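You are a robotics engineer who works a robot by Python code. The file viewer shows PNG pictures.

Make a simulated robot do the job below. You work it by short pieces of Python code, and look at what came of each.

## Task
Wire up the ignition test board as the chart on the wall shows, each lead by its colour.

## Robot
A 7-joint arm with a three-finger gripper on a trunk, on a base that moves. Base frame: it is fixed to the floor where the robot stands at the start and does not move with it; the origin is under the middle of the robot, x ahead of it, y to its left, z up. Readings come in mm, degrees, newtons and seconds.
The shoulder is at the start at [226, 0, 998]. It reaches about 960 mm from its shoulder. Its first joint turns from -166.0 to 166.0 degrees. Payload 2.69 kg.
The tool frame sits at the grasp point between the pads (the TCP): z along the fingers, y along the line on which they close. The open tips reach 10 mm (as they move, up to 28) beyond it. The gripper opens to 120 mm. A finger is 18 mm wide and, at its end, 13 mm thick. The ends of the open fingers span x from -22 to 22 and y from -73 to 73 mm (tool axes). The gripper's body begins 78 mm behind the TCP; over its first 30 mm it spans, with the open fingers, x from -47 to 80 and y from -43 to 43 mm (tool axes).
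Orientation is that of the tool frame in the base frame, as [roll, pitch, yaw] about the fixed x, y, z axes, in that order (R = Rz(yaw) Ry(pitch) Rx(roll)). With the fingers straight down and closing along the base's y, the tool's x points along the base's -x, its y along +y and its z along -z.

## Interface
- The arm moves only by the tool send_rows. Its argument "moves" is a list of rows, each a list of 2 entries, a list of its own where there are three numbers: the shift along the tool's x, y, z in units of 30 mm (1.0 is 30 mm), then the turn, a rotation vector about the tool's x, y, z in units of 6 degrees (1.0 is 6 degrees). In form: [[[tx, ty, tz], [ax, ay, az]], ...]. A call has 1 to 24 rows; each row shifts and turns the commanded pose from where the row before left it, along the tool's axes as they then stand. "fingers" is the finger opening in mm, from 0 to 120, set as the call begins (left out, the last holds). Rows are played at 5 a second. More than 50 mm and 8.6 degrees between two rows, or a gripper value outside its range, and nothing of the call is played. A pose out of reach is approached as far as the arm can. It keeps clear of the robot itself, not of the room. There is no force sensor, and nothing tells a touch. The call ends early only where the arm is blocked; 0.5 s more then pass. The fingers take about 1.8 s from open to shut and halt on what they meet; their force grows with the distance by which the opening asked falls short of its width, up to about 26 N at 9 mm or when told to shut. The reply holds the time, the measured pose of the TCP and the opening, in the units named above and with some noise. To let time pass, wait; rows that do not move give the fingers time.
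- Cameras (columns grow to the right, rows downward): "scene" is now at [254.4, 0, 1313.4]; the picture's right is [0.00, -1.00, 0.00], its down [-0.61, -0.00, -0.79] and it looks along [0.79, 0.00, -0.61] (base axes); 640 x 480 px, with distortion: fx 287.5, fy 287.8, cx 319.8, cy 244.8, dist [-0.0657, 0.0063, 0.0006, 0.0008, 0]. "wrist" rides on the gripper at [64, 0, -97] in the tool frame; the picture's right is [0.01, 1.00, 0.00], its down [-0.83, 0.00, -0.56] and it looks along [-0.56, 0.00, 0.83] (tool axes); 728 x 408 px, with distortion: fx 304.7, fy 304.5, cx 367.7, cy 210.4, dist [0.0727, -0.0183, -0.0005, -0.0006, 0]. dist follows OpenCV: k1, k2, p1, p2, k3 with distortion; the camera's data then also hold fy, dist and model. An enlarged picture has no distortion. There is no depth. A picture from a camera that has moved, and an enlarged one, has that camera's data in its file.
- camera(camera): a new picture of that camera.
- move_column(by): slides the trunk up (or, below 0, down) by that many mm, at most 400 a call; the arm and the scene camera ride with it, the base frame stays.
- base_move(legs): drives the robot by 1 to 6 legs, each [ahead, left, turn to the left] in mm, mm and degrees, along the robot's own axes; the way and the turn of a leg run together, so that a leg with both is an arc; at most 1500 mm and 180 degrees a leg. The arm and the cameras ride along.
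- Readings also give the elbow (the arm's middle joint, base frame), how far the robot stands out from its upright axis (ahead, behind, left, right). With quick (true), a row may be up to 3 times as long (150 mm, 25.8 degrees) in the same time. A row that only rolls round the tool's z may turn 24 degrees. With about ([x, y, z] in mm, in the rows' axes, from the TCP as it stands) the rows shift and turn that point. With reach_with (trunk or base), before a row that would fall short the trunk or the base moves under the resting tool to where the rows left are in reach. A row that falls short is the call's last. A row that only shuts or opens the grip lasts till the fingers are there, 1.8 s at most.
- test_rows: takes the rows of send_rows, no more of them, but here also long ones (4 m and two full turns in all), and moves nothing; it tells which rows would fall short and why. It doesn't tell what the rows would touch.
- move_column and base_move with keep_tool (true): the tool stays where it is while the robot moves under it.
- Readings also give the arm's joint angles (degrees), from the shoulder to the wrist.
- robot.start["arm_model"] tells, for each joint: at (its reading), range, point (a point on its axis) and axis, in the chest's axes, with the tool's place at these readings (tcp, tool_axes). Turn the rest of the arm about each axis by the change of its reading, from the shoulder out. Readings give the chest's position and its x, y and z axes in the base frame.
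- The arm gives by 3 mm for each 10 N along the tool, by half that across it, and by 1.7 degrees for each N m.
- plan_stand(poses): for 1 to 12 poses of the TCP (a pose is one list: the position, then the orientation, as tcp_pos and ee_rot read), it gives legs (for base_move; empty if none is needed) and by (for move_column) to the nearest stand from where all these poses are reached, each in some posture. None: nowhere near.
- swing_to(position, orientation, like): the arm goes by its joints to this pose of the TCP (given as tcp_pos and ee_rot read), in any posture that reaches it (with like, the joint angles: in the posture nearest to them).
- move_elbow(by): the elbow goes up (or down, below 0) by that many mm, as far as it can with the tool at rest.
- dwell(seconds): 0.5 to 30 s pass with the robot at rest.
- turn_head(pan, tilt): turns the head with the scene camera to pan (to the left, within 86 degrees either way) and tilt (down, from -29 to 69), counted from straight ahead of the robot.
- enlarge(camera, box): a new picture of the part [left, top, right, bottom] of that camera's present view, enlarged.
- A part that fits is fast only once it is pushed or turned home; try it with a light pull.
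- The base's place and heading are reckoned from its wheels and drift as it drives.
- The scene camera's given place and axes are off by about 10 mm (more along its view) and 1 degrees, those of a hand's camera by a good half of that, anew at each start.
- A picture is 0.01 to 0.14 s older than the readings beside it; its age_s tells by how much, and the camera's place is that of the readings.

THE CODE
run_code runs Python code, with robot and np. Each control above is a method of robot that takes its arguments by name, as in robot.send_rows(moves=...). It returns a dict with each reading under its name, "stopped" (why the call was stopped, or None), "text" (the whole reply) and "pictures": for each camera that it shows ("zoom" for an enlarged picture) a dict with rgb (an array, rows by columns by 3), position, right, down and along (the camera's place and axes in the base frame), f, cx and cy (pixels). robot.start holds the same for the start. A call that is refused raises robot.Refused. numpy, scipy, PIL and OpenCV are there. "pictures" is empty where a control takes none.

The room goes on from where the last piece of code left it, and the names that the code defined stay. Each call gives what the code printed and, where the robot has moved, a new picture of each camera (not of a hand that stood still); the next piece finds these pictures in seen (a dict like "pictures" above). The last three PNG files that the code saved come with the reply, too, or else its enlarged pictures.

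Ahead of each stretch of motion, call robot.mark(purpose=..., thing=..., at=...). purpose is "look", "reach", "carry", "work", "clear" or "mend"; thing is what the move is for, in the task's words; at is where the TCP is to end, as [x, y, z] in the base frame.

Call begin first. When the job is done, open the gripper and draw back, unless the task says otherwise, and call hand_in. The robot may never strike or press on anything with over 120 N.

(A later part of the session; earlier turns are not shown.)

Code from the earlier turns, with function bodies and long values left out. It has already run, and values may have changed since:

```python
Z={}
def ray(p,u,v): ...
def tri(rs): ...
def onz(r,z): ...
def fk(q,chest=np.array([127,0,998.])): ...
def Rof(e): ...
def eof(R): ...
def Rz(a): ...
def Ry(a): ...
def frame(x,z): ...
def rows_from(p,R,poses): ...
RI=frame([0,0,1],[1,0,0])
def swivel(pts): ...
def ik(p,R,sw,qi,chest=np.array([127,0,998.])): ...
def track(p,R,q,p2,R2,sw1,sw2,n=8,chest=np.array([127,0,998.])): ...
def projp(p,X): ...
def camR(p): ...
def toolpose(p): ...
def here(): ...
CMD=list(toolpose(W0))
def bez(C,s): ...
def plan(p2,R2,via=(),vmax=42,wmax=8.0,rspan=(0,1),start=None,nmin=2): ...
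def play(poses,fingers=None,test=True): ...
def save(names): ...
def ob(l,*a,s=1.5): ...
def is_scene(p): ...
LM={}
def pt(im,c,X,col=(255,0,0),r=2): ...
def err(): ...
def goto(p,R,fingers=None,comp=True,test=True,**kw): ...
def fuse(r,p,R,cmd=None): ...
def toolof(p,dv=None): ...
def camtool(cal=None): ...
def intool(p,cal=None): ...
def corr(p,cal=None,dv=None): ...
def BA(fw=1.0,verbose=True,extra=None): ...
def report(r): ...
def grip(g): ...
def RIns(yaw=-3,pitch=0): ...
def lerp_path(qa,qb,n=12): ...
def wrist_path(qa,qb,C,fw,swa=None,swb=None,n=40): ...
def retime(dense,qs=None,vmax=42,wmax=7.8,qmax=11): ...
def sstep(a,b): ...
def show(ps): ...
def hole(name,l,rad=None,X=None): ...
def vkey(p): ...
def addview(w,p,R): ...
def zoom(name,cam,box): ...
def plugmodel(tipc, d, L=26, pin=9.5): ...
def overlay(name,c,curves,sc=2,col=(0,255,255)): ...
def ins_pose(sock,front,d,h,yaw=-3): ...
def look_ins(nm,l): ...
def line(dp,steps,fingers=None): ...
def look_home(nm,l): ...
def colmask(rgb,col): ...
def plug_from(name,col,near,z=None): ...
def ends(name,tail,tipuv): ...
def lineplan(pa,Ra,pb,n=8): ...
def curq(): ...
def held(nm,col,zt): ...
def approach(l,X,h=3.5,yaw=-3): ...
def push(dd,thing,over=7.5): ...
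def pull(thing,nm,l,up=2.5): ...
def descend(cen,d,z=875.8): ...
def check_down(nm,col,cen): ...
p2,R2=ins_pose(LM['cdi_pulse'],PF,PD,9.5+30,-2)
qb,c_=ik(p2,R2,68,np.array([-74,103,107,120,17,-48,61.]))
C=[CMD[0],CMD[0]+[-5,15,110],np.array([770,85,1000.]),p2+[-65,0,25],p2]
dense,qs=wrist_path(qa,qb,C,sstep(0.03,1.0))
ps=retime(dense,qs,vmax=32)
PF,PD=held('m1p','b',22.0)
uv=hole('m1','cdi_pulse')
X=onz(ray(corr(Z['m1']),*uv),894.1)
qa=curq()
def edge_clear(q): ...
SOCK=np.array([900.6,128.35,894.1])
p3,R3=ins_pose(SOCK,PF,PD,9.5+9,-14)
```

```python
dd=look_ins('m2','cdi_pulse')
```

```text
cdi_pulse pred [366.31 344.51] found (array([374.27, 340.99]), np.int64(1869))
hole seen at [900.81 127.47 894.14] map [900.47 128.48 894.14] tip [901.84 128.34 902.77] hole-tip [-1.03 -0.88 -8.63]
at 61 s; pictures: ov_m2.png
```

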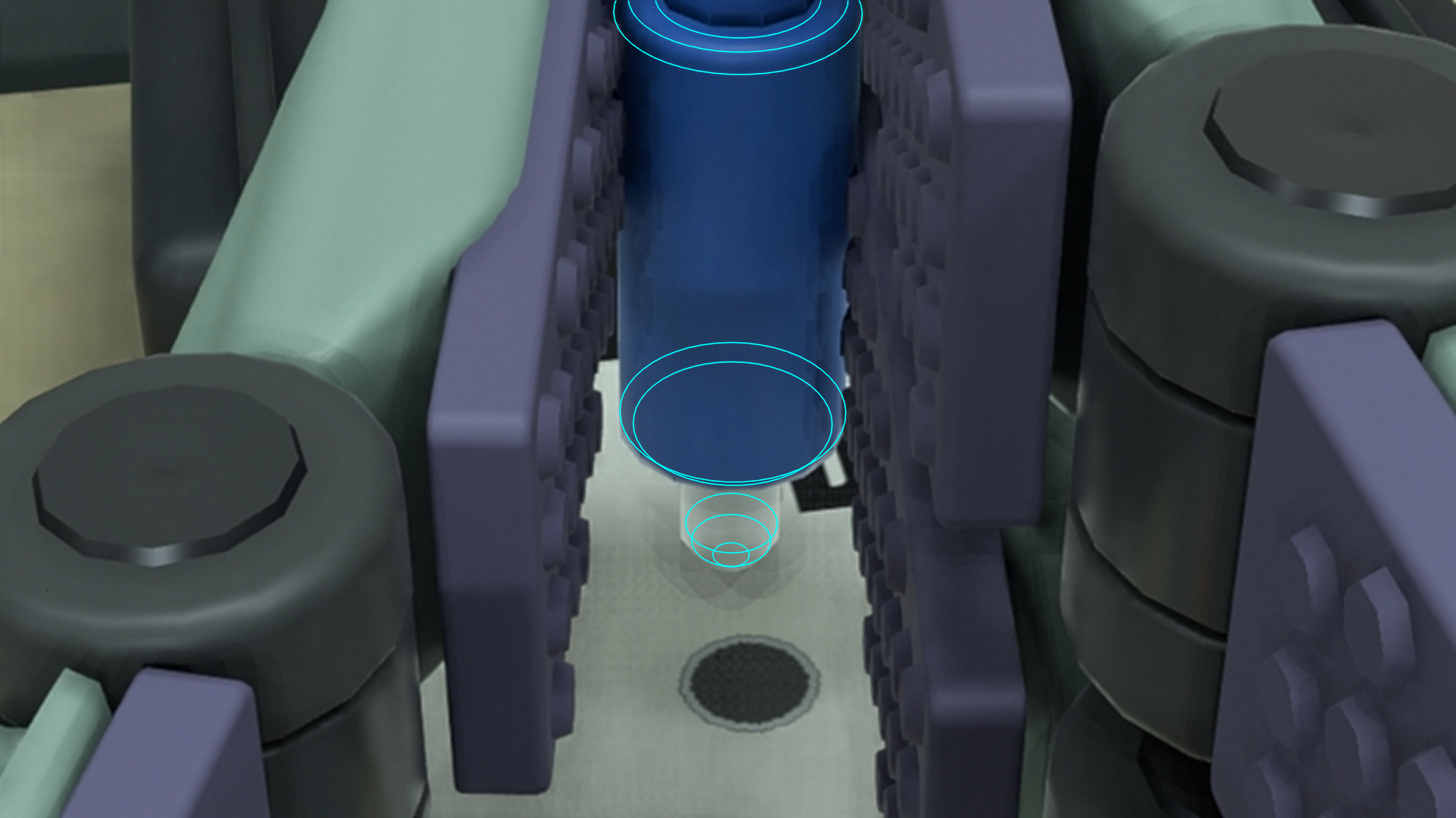

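```python
p=CMD[0].copy();R=CMD[1].copy();lat=np.array([-0.7,-0.95,0])
robot.mark(purpose='work',thing='push the blue plug home in CDI UNIT PULSE',at=(p+[0,0,-18]).round(0).tolist())
play([(p+lat+[0,0,-h],R) for h in (2.5,6,9,12.5,16,19.5,22.5,24.7,26)],test=False)
look_home('m3','cdi_pulse')
zoom('m3s','scene',[160,230,280,330]);save(['m3s'])
```

```text
t 63.5 stop None tcp [879.05 132.91 918.02] cmd-err [0.48 0.12 6.42] rot-err [ 0.05 -1.1  -0.06] gap 12.1 q [-78.3, 55.6, 77.5, 109.6, 141.7, 21.3, -20.2] elbow [320.4, 286.2, 799.3] chest z 999.3
front face rel socket [ 0.39 -0.96 -0.71]
at 64 s; pictures: scene, wrist, ov_m3.png, m3s.png
```

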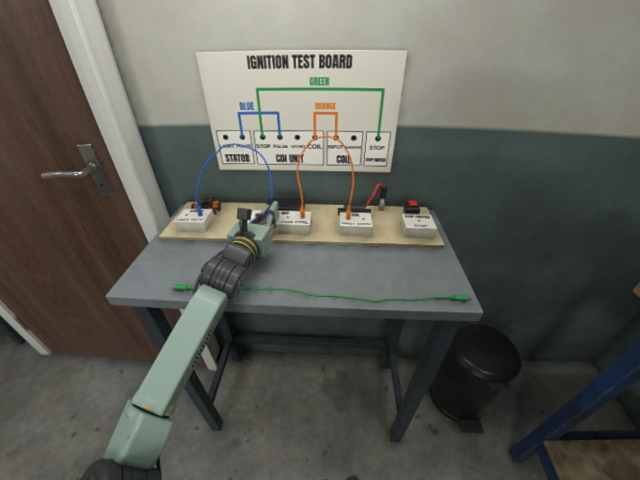

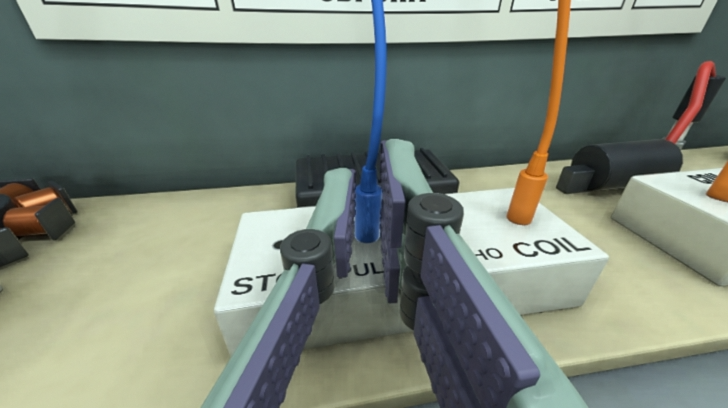

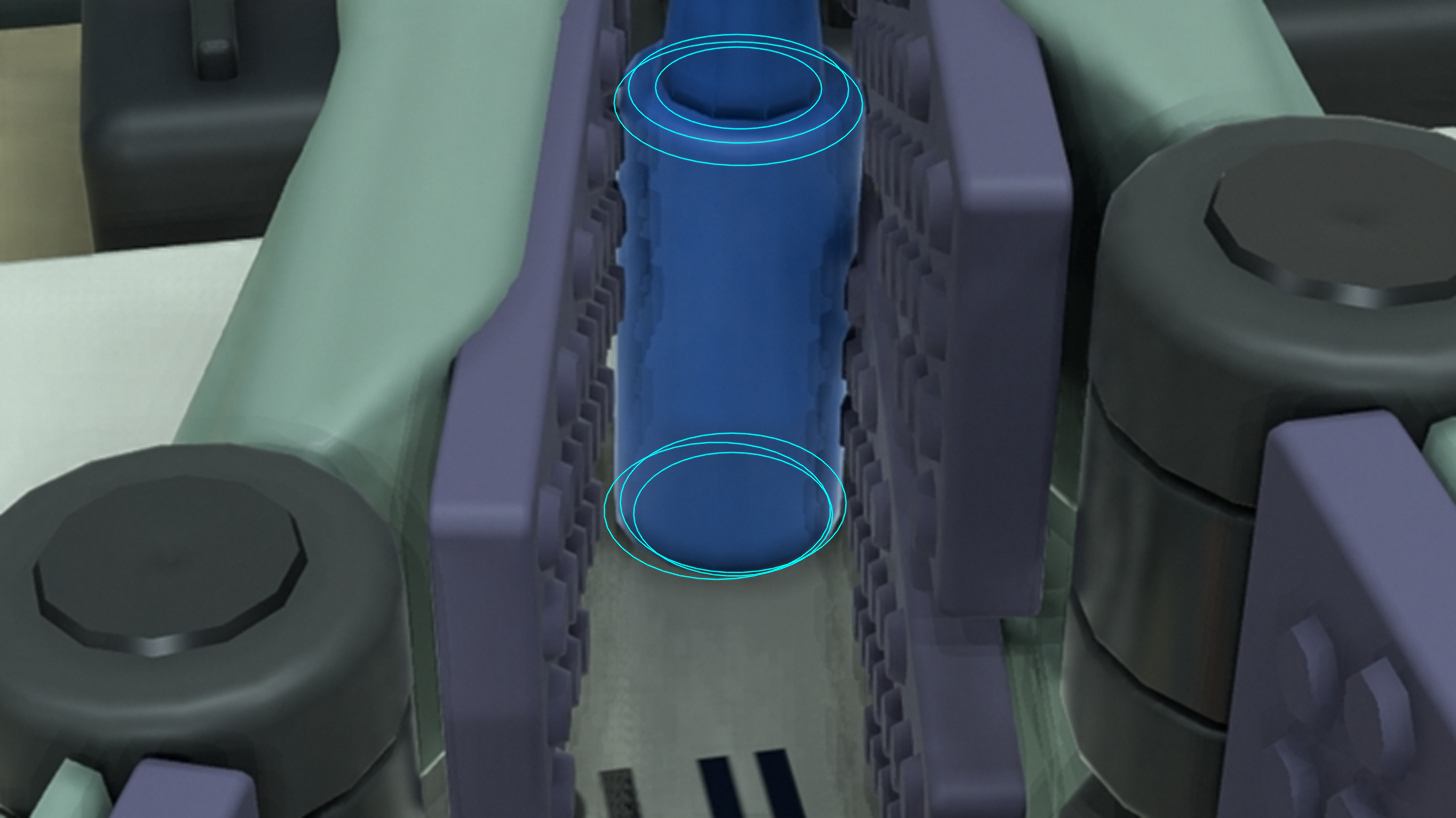

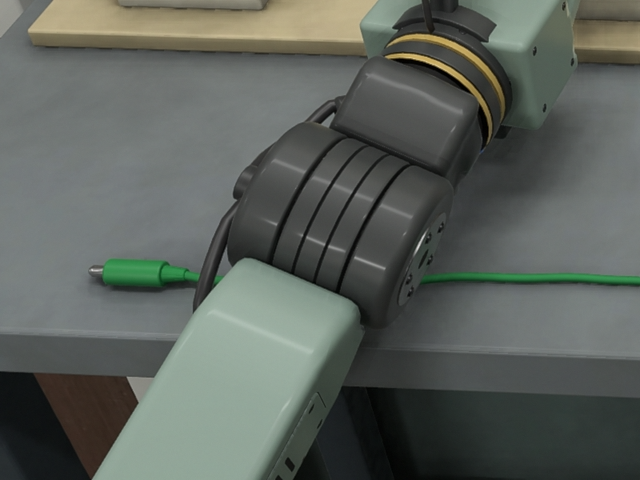

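```python
pull('light pull on the blue plug in CDI UNIT PULSE','m4','cdi_pulse',up=2.5)
fr,d=ends('m3s',(200,277),(89,271))
Rg=frame(-d,[0,0,-1]);hov=fr-24.2*d;hov[2]=908
zt=CMD[1][:,2]
C=[CMD[0]-110*zt+[0,0,15],np.array([730,210,985.]),np.array([680,290,990.])]
ps=plan(hov,Rg,via=C,rspan=(0.1,0.93));print(len(ps));show(ps[::2])
print(robot.test_rows(moves=rows_from(*CMD,ps[:24]))['text'])
qa=curq();q=qa;sw0=swivel(fk(qa)[2])
for i,(P,Q) in enumerate(ps):
    q,_=ik(P,Q,sw0+(85-sw0)*(i+1)/len(ps),q)
    if i%2==0 or i==len(ps)-1: print(q.round(0),fk(q)[2][3].round(0),edge_clear(q))
```

```text
t 64.3 stop None tcp [879.14 132.85 918.83] cmd-err [ 0.57  0.06 -1.69] rot-err [ 0.11 -0.03 -0.09] gap 12.1 q [-78.2, 56.3, 77.2, 109.9, 141.0, 22.7, -20.5] elbow [322.2, 289.6, 805.1] chest z 997.7
front face rel socket [ 0.01 -1.01 -0.31]
len 52.36744544136319 front [680.86 315.31 855.2 ] deg 85.54211508518172
18
   [863. 137. 923.] z [ 0.97 -0.24 -0.  ] x [0.   0.01 1.  ] low [798. 197. 876.] bodylow [798. 197. 876.]
   [817. 154. 935.] z [ 0.94 -0.32 -0.1 ] x [ 0.08 -0.1   0.99] low [726. 144. 893.] bodylow [726. 144. 893.]
   [785. 173. 947.] z [ 0.86 -0.42 -0.29] x [ 0.17 -0.3   0.94] low [799. 174. 908.] bodylow [689. 183. 917.]
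   [757. 195. 957.] z [ 0.75 -0.46 -0.48] x [ 0.23 -0.49  0.84] low [766. 201. 918.] bodylow [661. 222. 944.]
   [734. 218. 965.] z [ 0.6  -0.46 -0.65] x [ 0.25 -0.67  0.7 ] low [729. 207. 925.] bodylow [643. 260. 971.]
   [714. 241. 967.] z [ 0.44 -0.4  -0.8 ] x [ 0.22 -0.82  0.53] low [703. 239. 927.] bodylow [632. 293. 993.]
   [698. 262. 963.] z [ 0.28 -0.29 -0.91] x [ 0.15 -0.93  0.34] low [682. 269. 925.] bodylow [ 629.  319. 1009.]
   [687. 279. 949.] z [ 0.12 -0.15 -0.98] x [ 0.04 -0.99  0.15] low [667. 296. 915.] bodylow [ 633.  335. 1013.]
   [680. 290. 924.] z [ 0.  0. -1.] x [-0.08 -1.    0.  ] low [704. 310. 896.] bodylow [ 727.  333. 1002.]
every row is in reach
[-81.  58.  79. 113. 142.  22. -24.] [307. 300. 812.] [27, 34, 30, 54, 90, 149]
[-89.  64.  79. 117. 117.  27.  -2.] [266. 325. 844.] [74, 88, 85, 107, 140, 193]
[-92.  72.  75. 115.  90.  39.  22.] [250. 345. 893.] [131, 143, 137, 153, 178, 224]
[-92.  80.  71. 110.  75.  52.  37.] [247. 357. 945.] [184, 192, 185, 194, 213, 251]
[-91.  87.  70. 103.  67.  65.  49.] [254. 361. 994.] [228, 234, 225, 229, 242, 272]
[-88.  94.  70.  96.  64.  78.  59.] [ 270.  357. 1035.] [262, 265, 254, 255, 263, 287]
[-85.  99.  72.  91.  66.  88.  68.] [ 290.  350. 1065.] [281, 283, 270, 268, 273, 293]
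[-82. 102.  76.  89.  71.  96.  76.] [ 311.  341. 1083.] [282, 283, 270, 266, 270, 288]
[-79. 104.  80.  89.  76. 100.  82.] [ 328.  335. 1089.] [262, 264, 252, 249, 253, 273]
[-80. 104.  83.  91.  76.  97.  82.] [ 324.  336. 1090.] [246, 250, 239, 238, 246, 270]
at 64 s; pictures: scene, wrist, ov_m4.png
```

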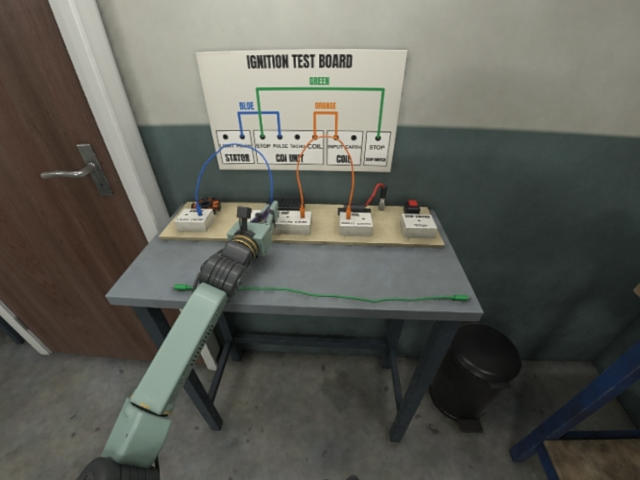

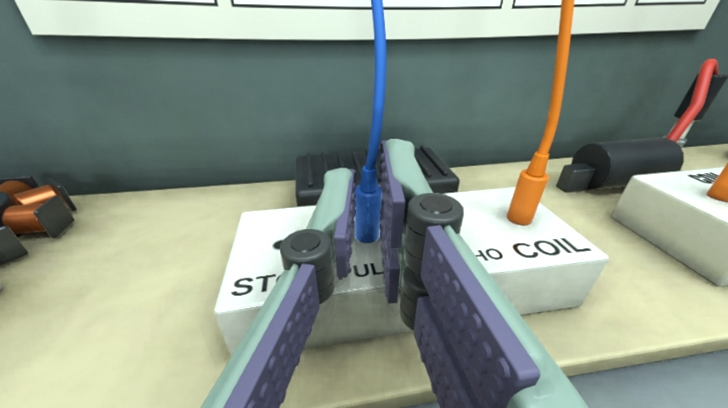

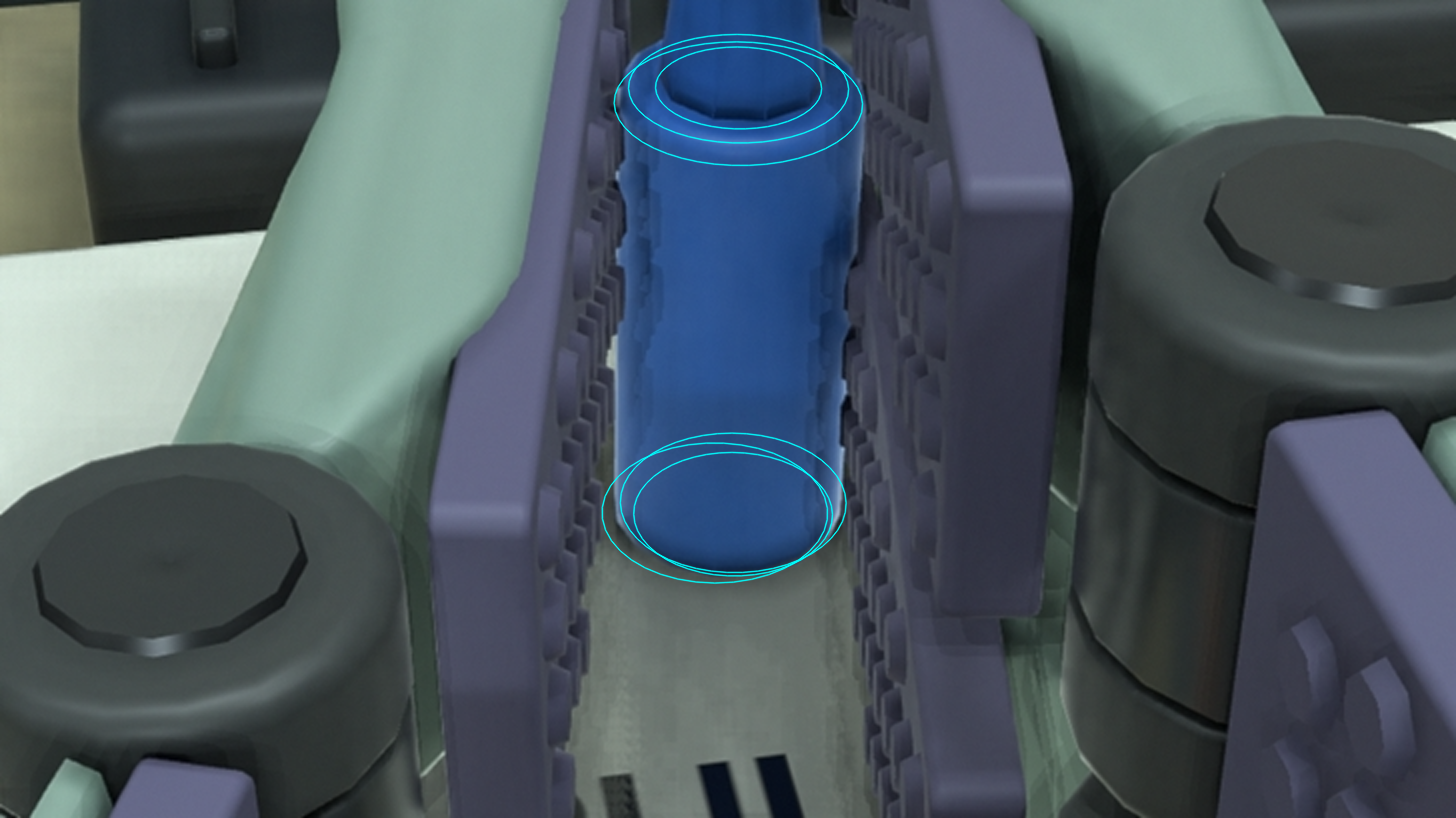

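```python
d=np.array([np.cos(np.radians(87)),np.sin(np.radians(87)),0]);Rg=frame(-d,[0,0,-1]);hov=LM['gLtip']-(9.5+24.2)*d;hov[2]=908
ps=plan(hov,Rg,via=C,rspan=(0.1,0.93))
robot.mark(purpose='clear',thing='blue plug in CDI UNIT PULSE',at=[817,154,935])
grip(28)
robot.mark(purpose='reach',thing='green lead, left plug',at=[680,295,876])
r=play(ps)
zoom('h11','wrist',[287,115,447,235]);save(['h11'])
cen,d=plug_from('h11','g',[681,306])
```

```text
t 65.1 stop None tcp [878.52 132.4  920.9 ] cmd-err [-0.05 -0.39  0.38] rot-err [ 0.13  0.1  -0.07] gap 28.3 q [-78.1, 56.5, 77.0, 110.0, 140.8, 23.0, -20.6] elbow [323.3, 289.4, 807.5] chest z 997.9
t 69.1 stop None tcp [680.01 294.11 906.77] cmd-err [ 0.17 -0.73 -1.23] rot-err [ 0.08  0.01 -0.13] gap 28.3 q [-79.9, 108.6, 87.3, 90.0, 71.5, 92.6, 82.1] elbow [320.8, 328.8, 1118.9] chest z 1000.9
h11 centre [680.   303.44] dir [0.06 1.  ] deg 86.4 len 32.0 wid 11.4
at 69 s; pictures: scene, wrist, h11.png
```

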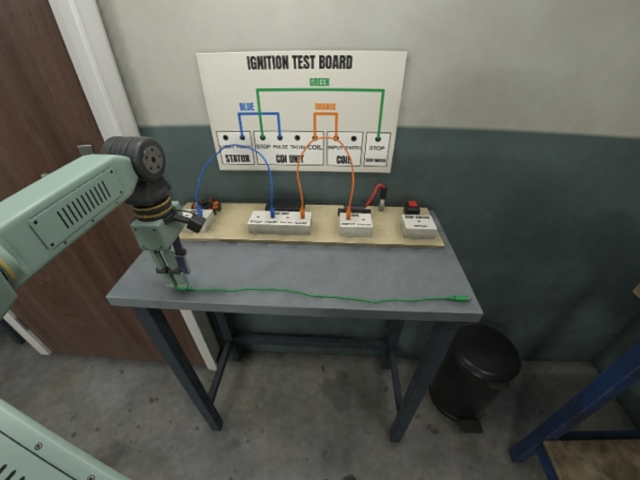

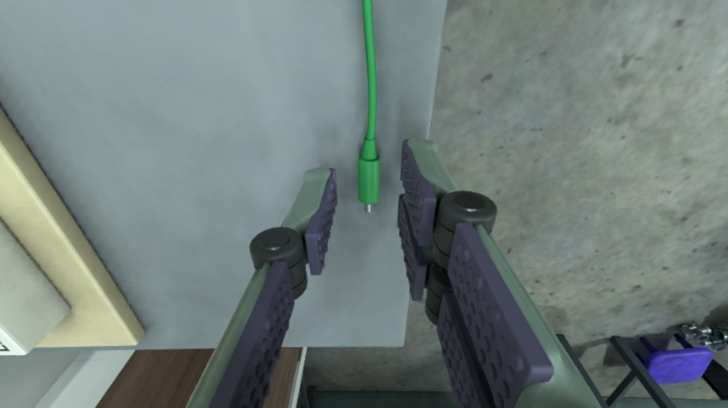

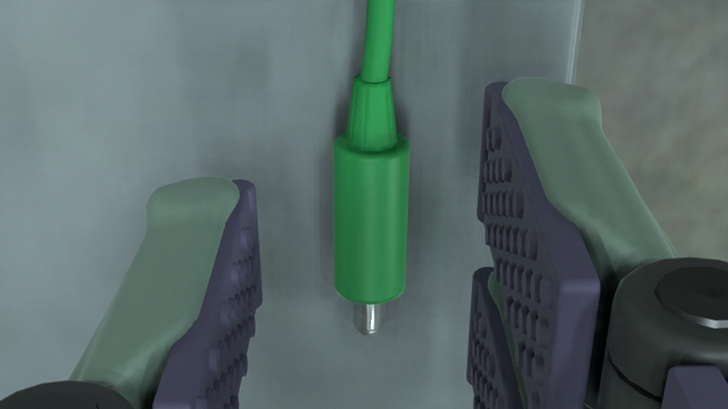

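```python
descend(cen+0.5*d,d)
f=check_down('h12','g',cen)
if -26.5<f[0]<-23 and abs(f[1])<3 and f[2]<23.8: grip(0)
zoom('h12b','wrist',[287,150,447,260]);save(['h12b'])
qa=curq();PF=np.array([-25.3,-0.42,22.0]);PD=np.array([-1,-0.017,0])
VAR={}
for yaw in (-3,5):
  for swm in (0,15,30,-15):
    p2,R2=ins_pose(LM['cdi_stop'],PF,PD,9.5+30,yaw)
    qb,c_=ik(p2,R2,68+swm,np.array([-77,103,107,117,21,-42,58.]))
    C=[CMD[0],CMD[0]+[5,0,100],np.array([760,215,990.]),p2+[-65,8,25],p2]
    dense,qs=wrist_path(qa,qb,C,sstep(0.04,1.0))
    ps=retime(dense,qs,vmax=34);VAR[yaw,swm]=ps
    out=[]
    for roll in (175,-175):
        rows=rows_from(*CMD,ps)[:23]+[[[0,0,0],[0,0,roll/6]]]
        out.append(robot.test_rows(moves=rows)['text'][:110])
    print(yaw,swm,len(ps),qb.round(0),out)
```

```text
t 70.2 stop None tcp [679.88 293.37 877.49] cmd-err [0.67 0.18 1.69] rot-err [ 0.07 -0.15  0.04] gap 28.3 q [-80.1, 106.4, 89.3, 91.9, 73.8, 90.1, 81.6] elbow [316.6, 333.5, 1104.2] chest z 1001.1
h12 centre [680.06 306.03] dir [0.06 1.  ] deg 86.6 len 34.3 wid 11.6
front in tool [-25.62   0.72  22.32] dir [-1.  0.  0.]
t 71.2 stop None tcp [679.39 292.9  876.13] cmd-err [ 0.17 -0.29  0.33] rot-err [0.07 0.   0.07] gap 12.3 q [-80.1, 106.3, 89.3, 91.9, 73.7, 90.1, 81.6] elbow [315.7, 336.5, 1102.0] chest z 1000.9
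-3 0 20 [-77. 105. 107. 113.  24. -35.  51.] ['every row is in reach', 'every row is in reach']
-3 15 20 [-79.  93.  98. 113.  14. -31.  72.] ['every row is in reach', 'every row is in reach']
-3 30 20 [-80.  81.  90. 113.   2. -30.  97.] ['every row is in reach', 'every row is in reach']
-3 -15 20 [-72. 117. 117. 113.  30. -41.  33.] ['every row is in reach', 'every row is in reach']
5 0 20 [-74. 106. 106. 115.  13. -47.  59.] ['every row is in reach', 'every row is in reach']
5 15 21 [-76.  93.  98. 115.   9. -44.  77.] ['every row is in reach', 'every row is in reach']
5 30 21 [-77.  81.  90. 115.   4. -43.  95.] ['every row is in reach', 'every row is in reach']
5 -15 21 [-69. 117. 116. 115.  16. -50.  43.] ['every row is in reach', 'every row is in reach']
at 71 s; pictures: scene, wrist, h12b.png
```

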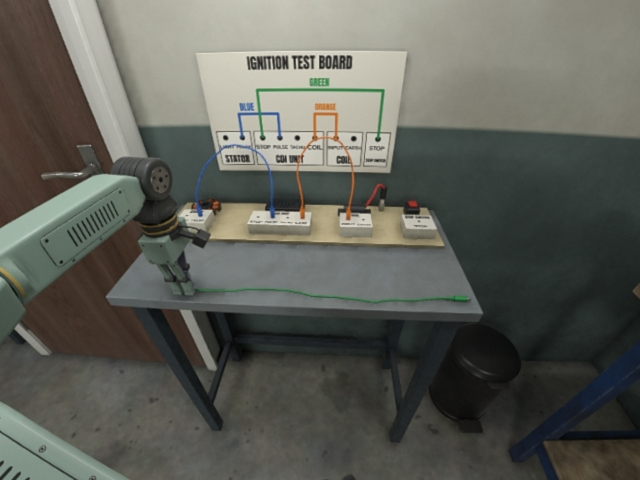

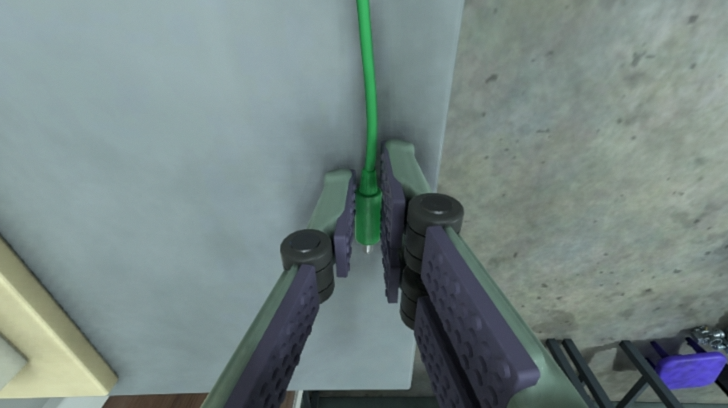

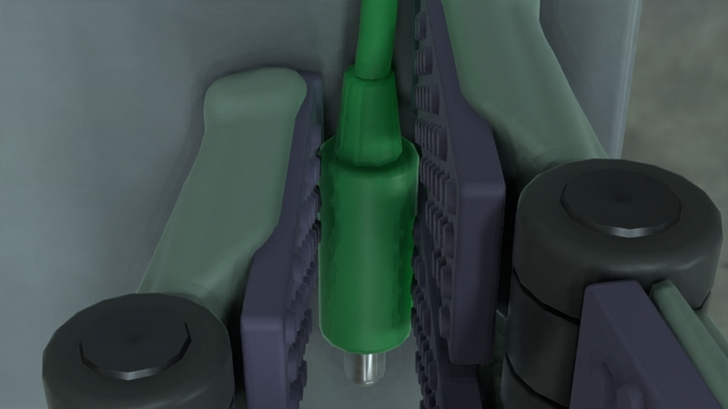

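```python
for key,ps in VAR.items():
    out=[]
    for roll in (150,-150):
        rows=rows_from(*CMD,ps)+[[[0,0,0],[0,0,roll/6]]]*2
        out.append(robot.test_rows(moves=rows)['text'][:120])
    print(key,out)
```

```text
(-3, 0) ['would fall short: row 22 (row 22: joint 5, 7 at its end (1 is at the shoulder); short by 2.0 mm and 76.0 degrees; anothe', 'would fall short: row 22 (row 22: joint 5, 7 at its end (1 is at the shoulder); short by 2.0 mm and 56.0 degrees; anothe']
(-3, 15) ['would fall short: row 22 (row 22: joint 5, 7 at its end (1 is at the shoulder); short by 2.0 mm and 76.0 degrees; anothe', 'would fall short: row 22 (row 22: joint 5, 7 at its end (1 is at the shoulder); short by 2.0 mm and 56.0 degrees; anothe']
(-3, 30) ['would fall short: row 22 (row 22: joint 5, 7 at its end (1 is at the shoulder); short by 2.0 mm and 76.0 degrees; anothe', 'every row is in reach']
(-3, -15) ['would fall short: row 22 (row 22: joint 5, 7 at its end (1 is at the shoulder); short by 2.0 mm and 76.0 degrees; anothe', 'would fall short: row 22 (row 22: joint 5, 7 at its end (1 is at the shoulder); short by 2.0 mm and 56.0 degrees; anothe']
(5, 0) ['would fall short: row 22 (row 22: joint 5, 7 at its end (1 is at the shoulder); short by 0.0 mm and 122.0 degrees; anoth', 'would fall short: row 22 (row 22: joint 5, 7 at its end (1 is at the shoulder); short by 2.0 mm and 73.0 degrees; anothe']
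(5, 15) ['would fall short: row 23 (row 23: joint 5, 7 at its end (1 is at the shoulder); short by 0.0 mm and 122.0 degrees; anoth', 'would fall short: row 23 (row 23: joint 5, 7 at its end (1 is at the shoulder); short by 2.0 mm and 73.0 degrees; anothe']
(5, 30) ['would fall short: row 23 (row 23: joint 5, 7 at its end (1 is at the shoulder); short by 0.0 mm and 122.0 degrees; anoth', 'every row is in reach']
(5, -15) ['would fall short: row 23 (row 23: joint 5, 7 at its end (1 is at the shoulder); short by 0.0 mm and 122.0 degrees; anoth', 'would fall short: row 23 (row 23: joint 5, 7 at its end (1 is at the shoulder); short by 2.0 mm and 73.0 degrees; anothe']
at 71 s; pictures: scene, wrist
```

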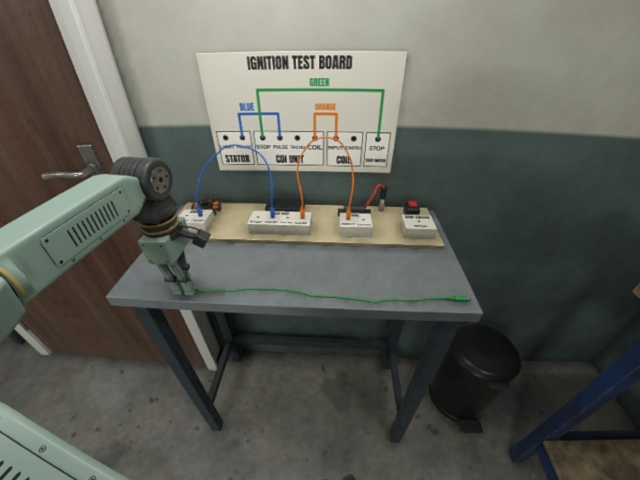

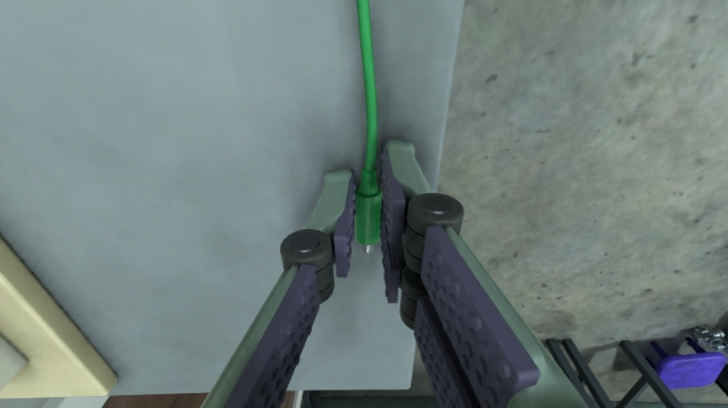

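```python
def isB(ps):
    t=robot.test_rows(moves=rows_from(*CMD,ps[:23]+[(np.array([855,-72,945.]),RI)]))['text'];return t[:100]
for key,ps in VAR.items(): print(key,isB(ps))
```

```text
(-3, 0) would fall short: row 21 (row 21: joint 5 at its end (1 is at the shoulder); short by 153.0 mm and 2
(-3, 15) would fall short: row 21 (row 21: joint 5 at its end (1 is at the shoulder); short by 153.0 mm and 2
(-3, 30) every row is in reach
(-3, -15) would fall short: row 21 (row 21: joint 5 at its end (1 is at the shoulder); short by 153.0 mm and 2
(5, 0) would fall short: row 21 (row 21: joint 5 at its end (1 is at the shoulder); short by 215.0 mm and 4
(5, 15) would fall short: row 22 (row 22: joint 5 at its end (1 is at the shoulder); short by 216.0 mm and 4
(5, 30) every row is in reach
(5, -15) would fall short: row 22 (row 22: joint 5 at its end (1 is at the shoulder); short by 205.0 mm and 5
at 71 s; pictures: scene, wrist
```

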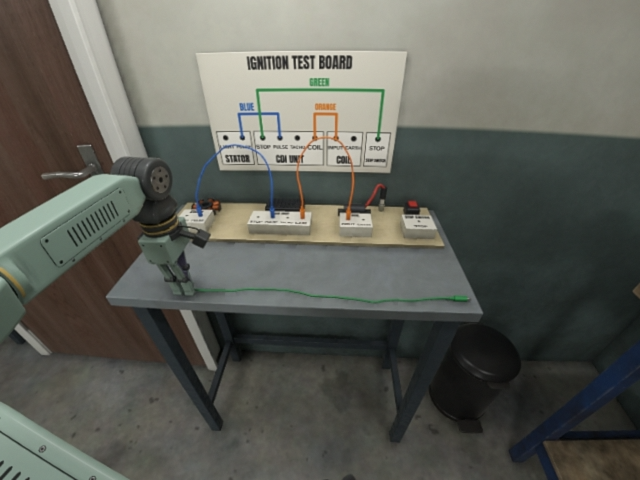

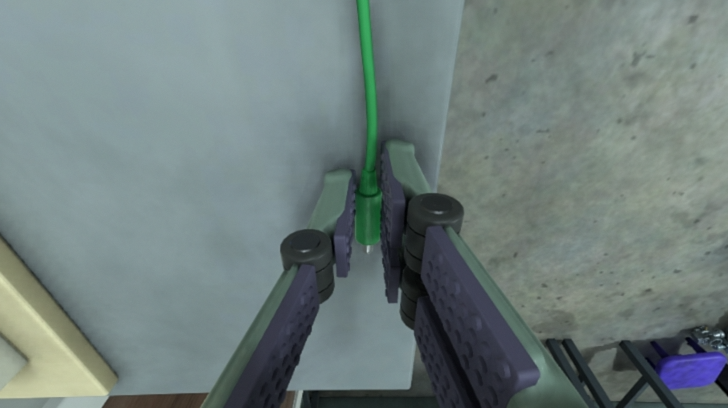

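```python
for swm in (20,25,30,35,40,45):
    p2,R2=ins_pose(LM['cdi_stop'],PF,PD,9.5+30,-3)
    qb,c_=ik(p2,R2,68+swm,np.array([-77,103,107,117,21,-42,58.]))
    C=[CMD[0],CMD[0]+[5,0,100],np.array([760,215,990.]),p2+[-65,8,25],p2]
    dense,qs=wrist_path(qa,qb,C,sstep(0.04,1.0))
    ps=retime(dense,qs,vmax=34);VAR[-3,swm]=ps;print(swm,len(ps),qb.round(0),isB(ps))
show(VAR[-3,35])
```

```text
20 20 [-80.  89.  95. 113.  10. -30.  80.] every row is in reach
25 20 [-80.  85.  92. 113.   6. -30.  89.] every row is in reach
30 20 [-80.  81.  90. 113.   2. -30.  97.] every row is in reach
35 20 [-80.  76.  87. 113.  -3. -30. 105.] every row is in reach
40 21 [-80.  72.  84. 113.  -8. -30. 114.] every row is in reach
45 21 [-79.  68.  81. 113. -12. -31. 122.] every row is in reach
   [680. 293. 889.] z [ 0.03  0.   -1.  ] x [-0.07 -1.   -0.  ] low [658. 272. 860.] bodylow [630. 216. 966.]
   [686. 288. 914.] z [ 0.11 -0.03 -0.99] x [-0.07 -1.    0.02] low [669. 311. 883.] bodylow [639. 340. 986.]
   [695. 281. 933.] z [ 0.22 -0.1  -0.97] x [-0.08 -0.99  0.08] low [681. 301. 899.] bodylow [640. 338. 995.]
   [703. 273. 944.] z [ 0.32 -0.18 -0.93] x [-0.09 -0.98  0.16] low [693. 291. 907.] bodylow [641. 335. 995.]
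   [710. 266. 952.] z [ 0.41 -0.26 -0.87] x [-0.1  -0.97  0.24] low [704. 280. 913.] bodylow [644. 332. 991.]
   [718. 260. 959.] z [ 0.49 -0.33 -0.8 ] x [-0.11 -0.94  0.32] low [715. 269. 918.] bodylow [648. 327. 985.]
   [726. 253. 964.] z [ 0.57 -0.4  -0.72] x [-0.12 -0.91  0.4 ] low [726. 259. 922.] bodylow [652. 321. 977.]
   [733. 246. 968.] z [ 0.63 -0.45 -0.63] x [-0.14 -0.86  0.48] low [737. 248. 926.] bodylow [658. 313. 968.]
   [741. 240. 971.] z [ 0.69 -0.49 -0.53] x [-0.15 -0.81  0.56] low [748. 237. 930.] bodylow [664. 303. 959.]
   [749. 234. 974.] z [ 0.75 -0.52 -0.42] x [-0.16 -0.75  0.64] low [759. 227. 934.] bodylow [670. 292. 949.]
   [757. 227. 976.] z [ 0.79 -0.52 -0.32] x [-0.17 -0.69  0.71] low [770. 217. 937.] bodylow [678. 279. 940.]
   [765. 221. 977.] z [ 0.83 -0.51 -0.22] x [-0.17 -0.61  0.77] low [686. 264. 932.] bodylow [686. 264. 932.]
   [774. 215. 978.] z [ 0.87 -0.48 -0.12] x [-0.18 -0.53  0.83] low [695. 247. 926.] bodylow [695. 247. 926.]
   [784. 208. 979.] z [ 0.9  -0.44 -0.04] x [-0.17 -0.44  0.88] low [705. 229. 921.] bodylow [705. 229. 921.]
   [795. 201. 979.] z [ 0.93 -0.37  0.02] x [-0.16 -0.35  0.92] low [663. 231. 916.] bodylow [663. 231. 916.]
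   [808. 193. 978.] z [ 0.95 -0.3   0.06] x [-0.14 -0.26  0.96] low [675. 206. 913.] bodylow [675. 206. 913.]
   [824. 185. 976.] z [ 0.98 -0.21  0.06] x [-0.1  -0.17  0.98] low [689. 180. 913.] bodylow [689. 180. 913.]
   [845. 177. 971.] z [ 0.99 -0.12  0.04] x [-0.05 -0.08  1.  ] low [708. 155. 915.] bodylow [708. 155. 915.]
   [868. 171. 964.] z [ 1.   -0.06  0.01] x [-0.01 -0.01  1.  ] low [731. 137. 915.] bodylow [731. 137. 915.]
   [881. 169. 959.] z [ 1.   -0.05 -0.  ] x [0.   0.02 1.  ] low [805. 215. 912.] bodylow [805. 215. 912.]
at 71 s; pictures: scene, wrist
```

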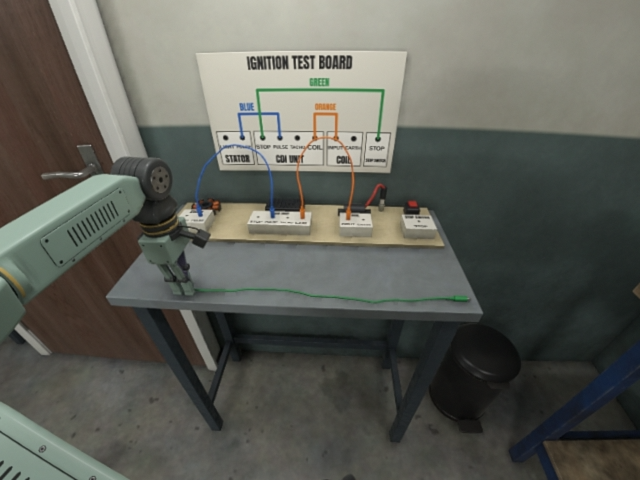

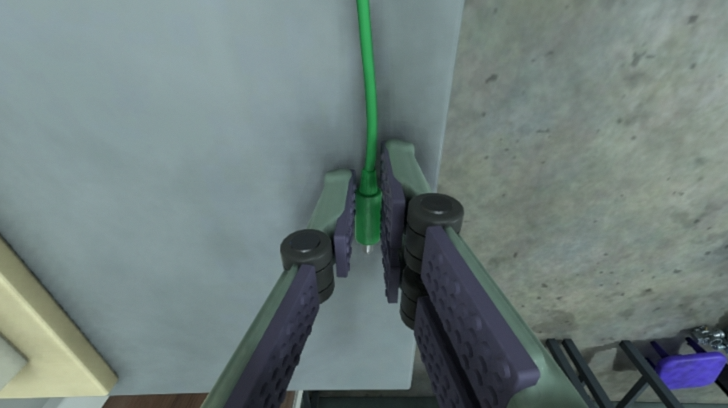

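```python
C=[CMD[0],CMD[0]+[5,0,100],np.array([770,265,990.]),p2+[-65,12,25],p2]
ok={}
for swm in (25,33,40):
    qb,c_=ik(p2,R2,68+swm,np.array([-77,103,107,117,21,-42,58.]))
    dense,qs=wrist_path(qa,qb,C,sstep(0.04,1.0));VAR[swm]=retime(dense,qs,vmax=34);ok[swm]=isB(VAR[swm])
print(ok)
if all('every' in v for v in ok.values()):
    robot.mark(purpose='carry',thing='green lead, left plug to CDI UNIT STOP',at=(p2-[0,0,39.5]).round(0).tolist())
    r=play(VAR[33])
    PF,PD=held('n1p','g',22.0)
    zoom('n1','wrist',[307,240,427,330]);uv=hole('n1','cdi_stop');X=onz(ray(corr(Z['n1']),*uv),894.1);print(X,LM['cdi_stop'])
```

```text
{25: 'every row is in reach', 33: 'every row is in reach', 40: 'every row is in reach'}
t 75.9 stop None tcp [881.   169.05 958.79] cmd-err [ 0.47 -0.13 -0.46] rot-err [0.15 0.21 0.13] gap 12.3 q [-75.0, 108.8, 109.9, 112.5, 26.0, -37.2, 45.5] elbow [348.6, 325.2, 1102.2] chest z 1001.6
held front [-25.76  -0.75  22.  ] dir [-99.95  -3.08   0.  ]
cdi_stop pred [359.4  240.25] found (array([360.69, 240.23]), np.int64(1829))
[902.81 167.84 894.1 ] [902.5  168.01 894.45]
at 76 s; pictures: scene, wrist, ov_n1p.png
```

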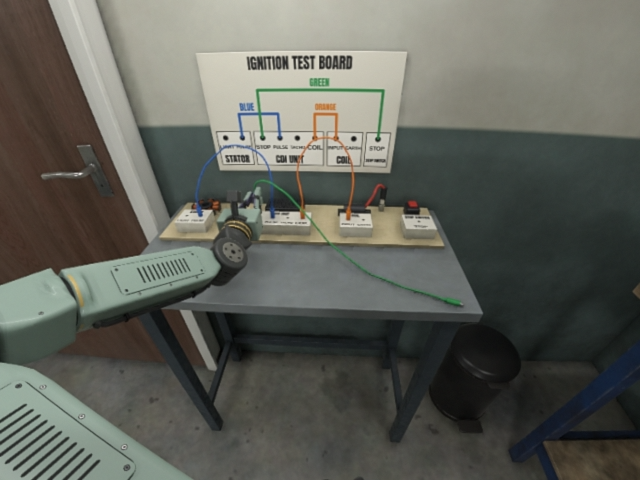

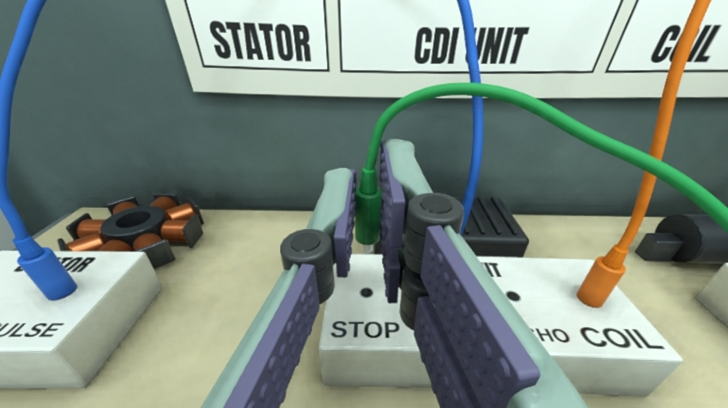

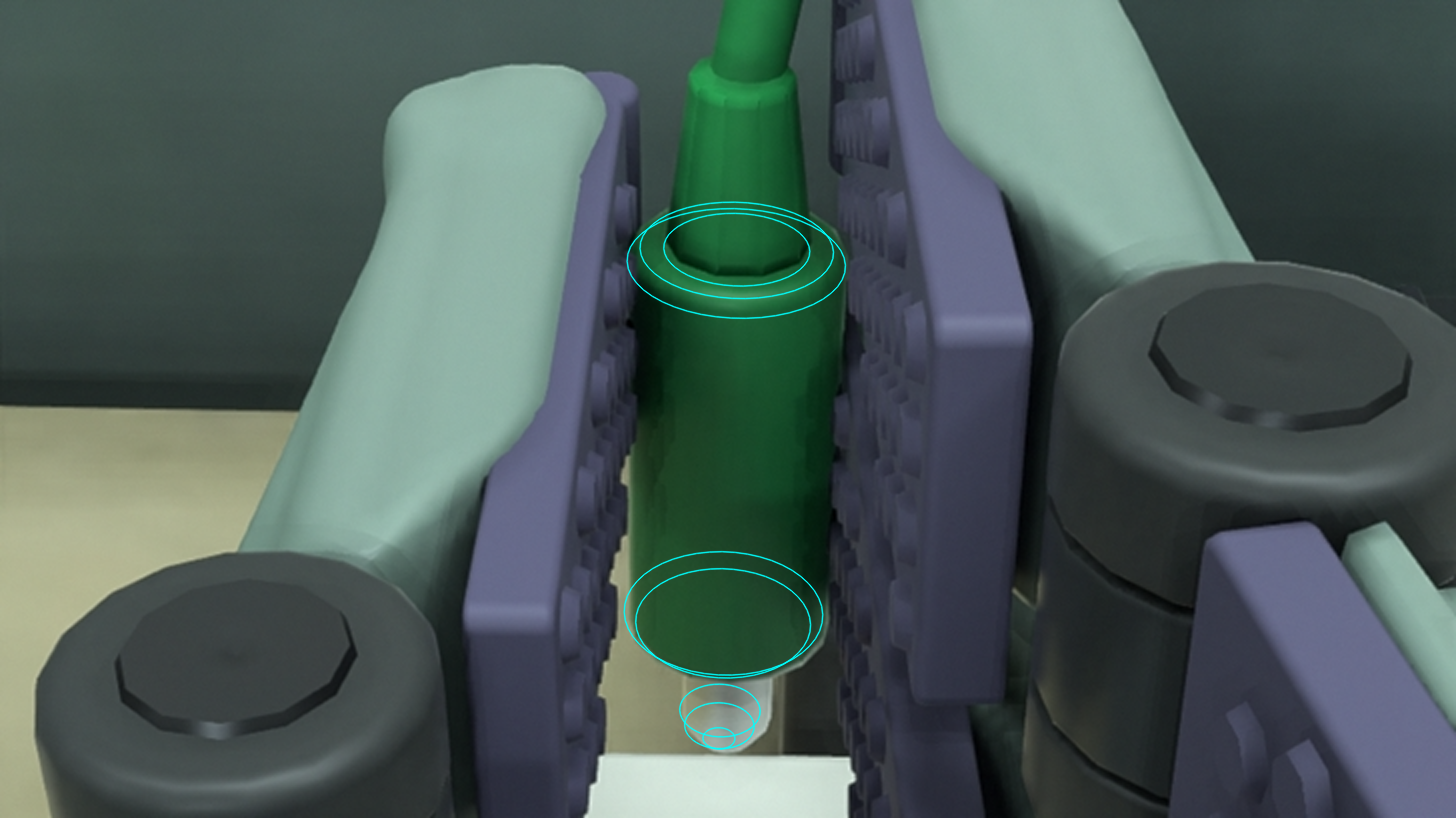

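```python
zoom('gRs','scene',[430,285,490,325]);save(['gRs'])
PF=np.array([-25.85,-0.43,22.0]);PD=np.array([-1,-0.017,0])
```

```text
at 76 s; pictures: gRs.png
```

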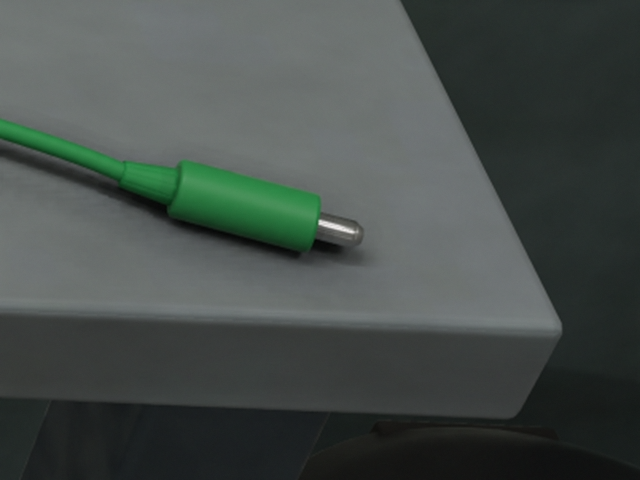

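```python
LM['cdi_stop'][2]=894.1
approach('cdi_stop',np.array([902.7,167.9,894.1]))
dd=look_ins('n2','cdi_stop')
```

```text
t 77.1 stop None tcp [880.64 169.4  933.4 ] cmd-err [0.19 0.26 0.17] rot-err [0.16 0.16 0.05] gap 12.3 q [-74.5, 106.2, 111.6, 112.0, 28.9, -38.2, 45.2] elbow [352.0, 327.6, 1087.7] chest z 997.1
cdi_stop pred [364.77 310.22] found (array([368.41, 308.66]), np.int64(1917))
hole seen at [902.75 167.59 894.1 ] map [902.5  168.01 894.1 ] tip [902.51 168.35 897.98] hole-tip [ 0.24 -0.76 -3.88]
at 77 s; pictures: scene, wrist, ov_n2.png
```

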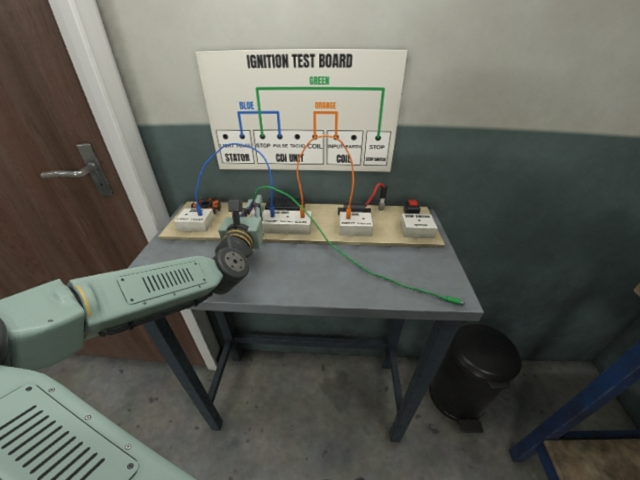

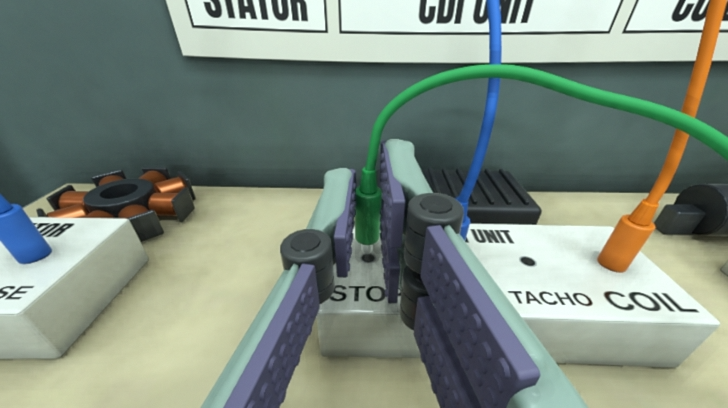

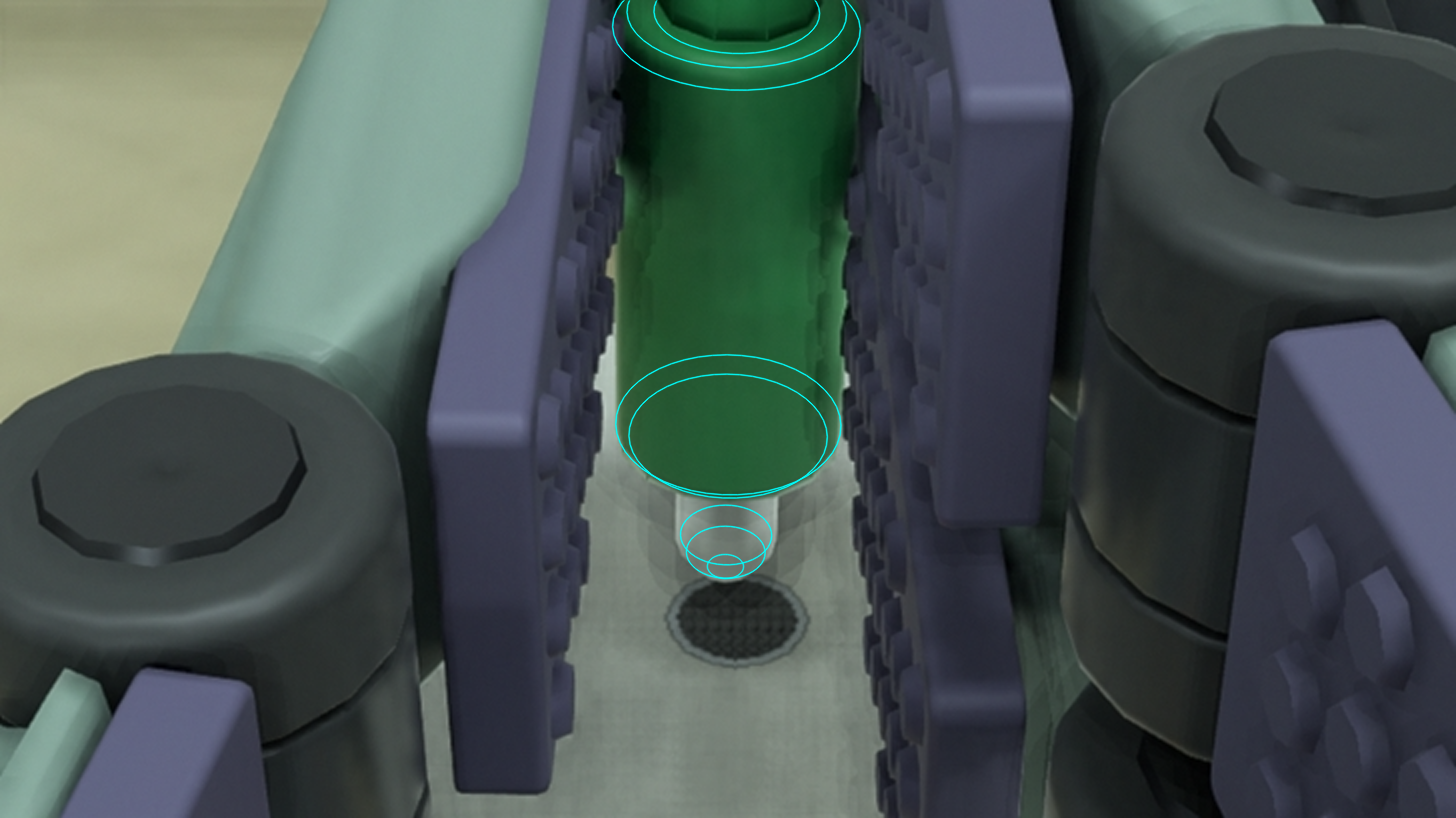

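```python
push(dd,'push the green plug home in CDI UNIT STOP')
look_home('n3','cdi_stop')
```

```text
t 78.8 stop None tcp [881.18 169.12 919.05] cmd-err [0.56 0.51 6.7 ] rot-err [ 0.25 -0.9   0.1 ] gap 12.3 q [-74.1, 103.2, 112.4, 111.2, 32.0, -39.4, 45.5] elbow [352.0, 329.9, 1065.2] chest z 997.9
front face rel socket [ 1.05  0.09 -0.56]
at 79 s; pictures: scene, wrist, ov_n3.png
```

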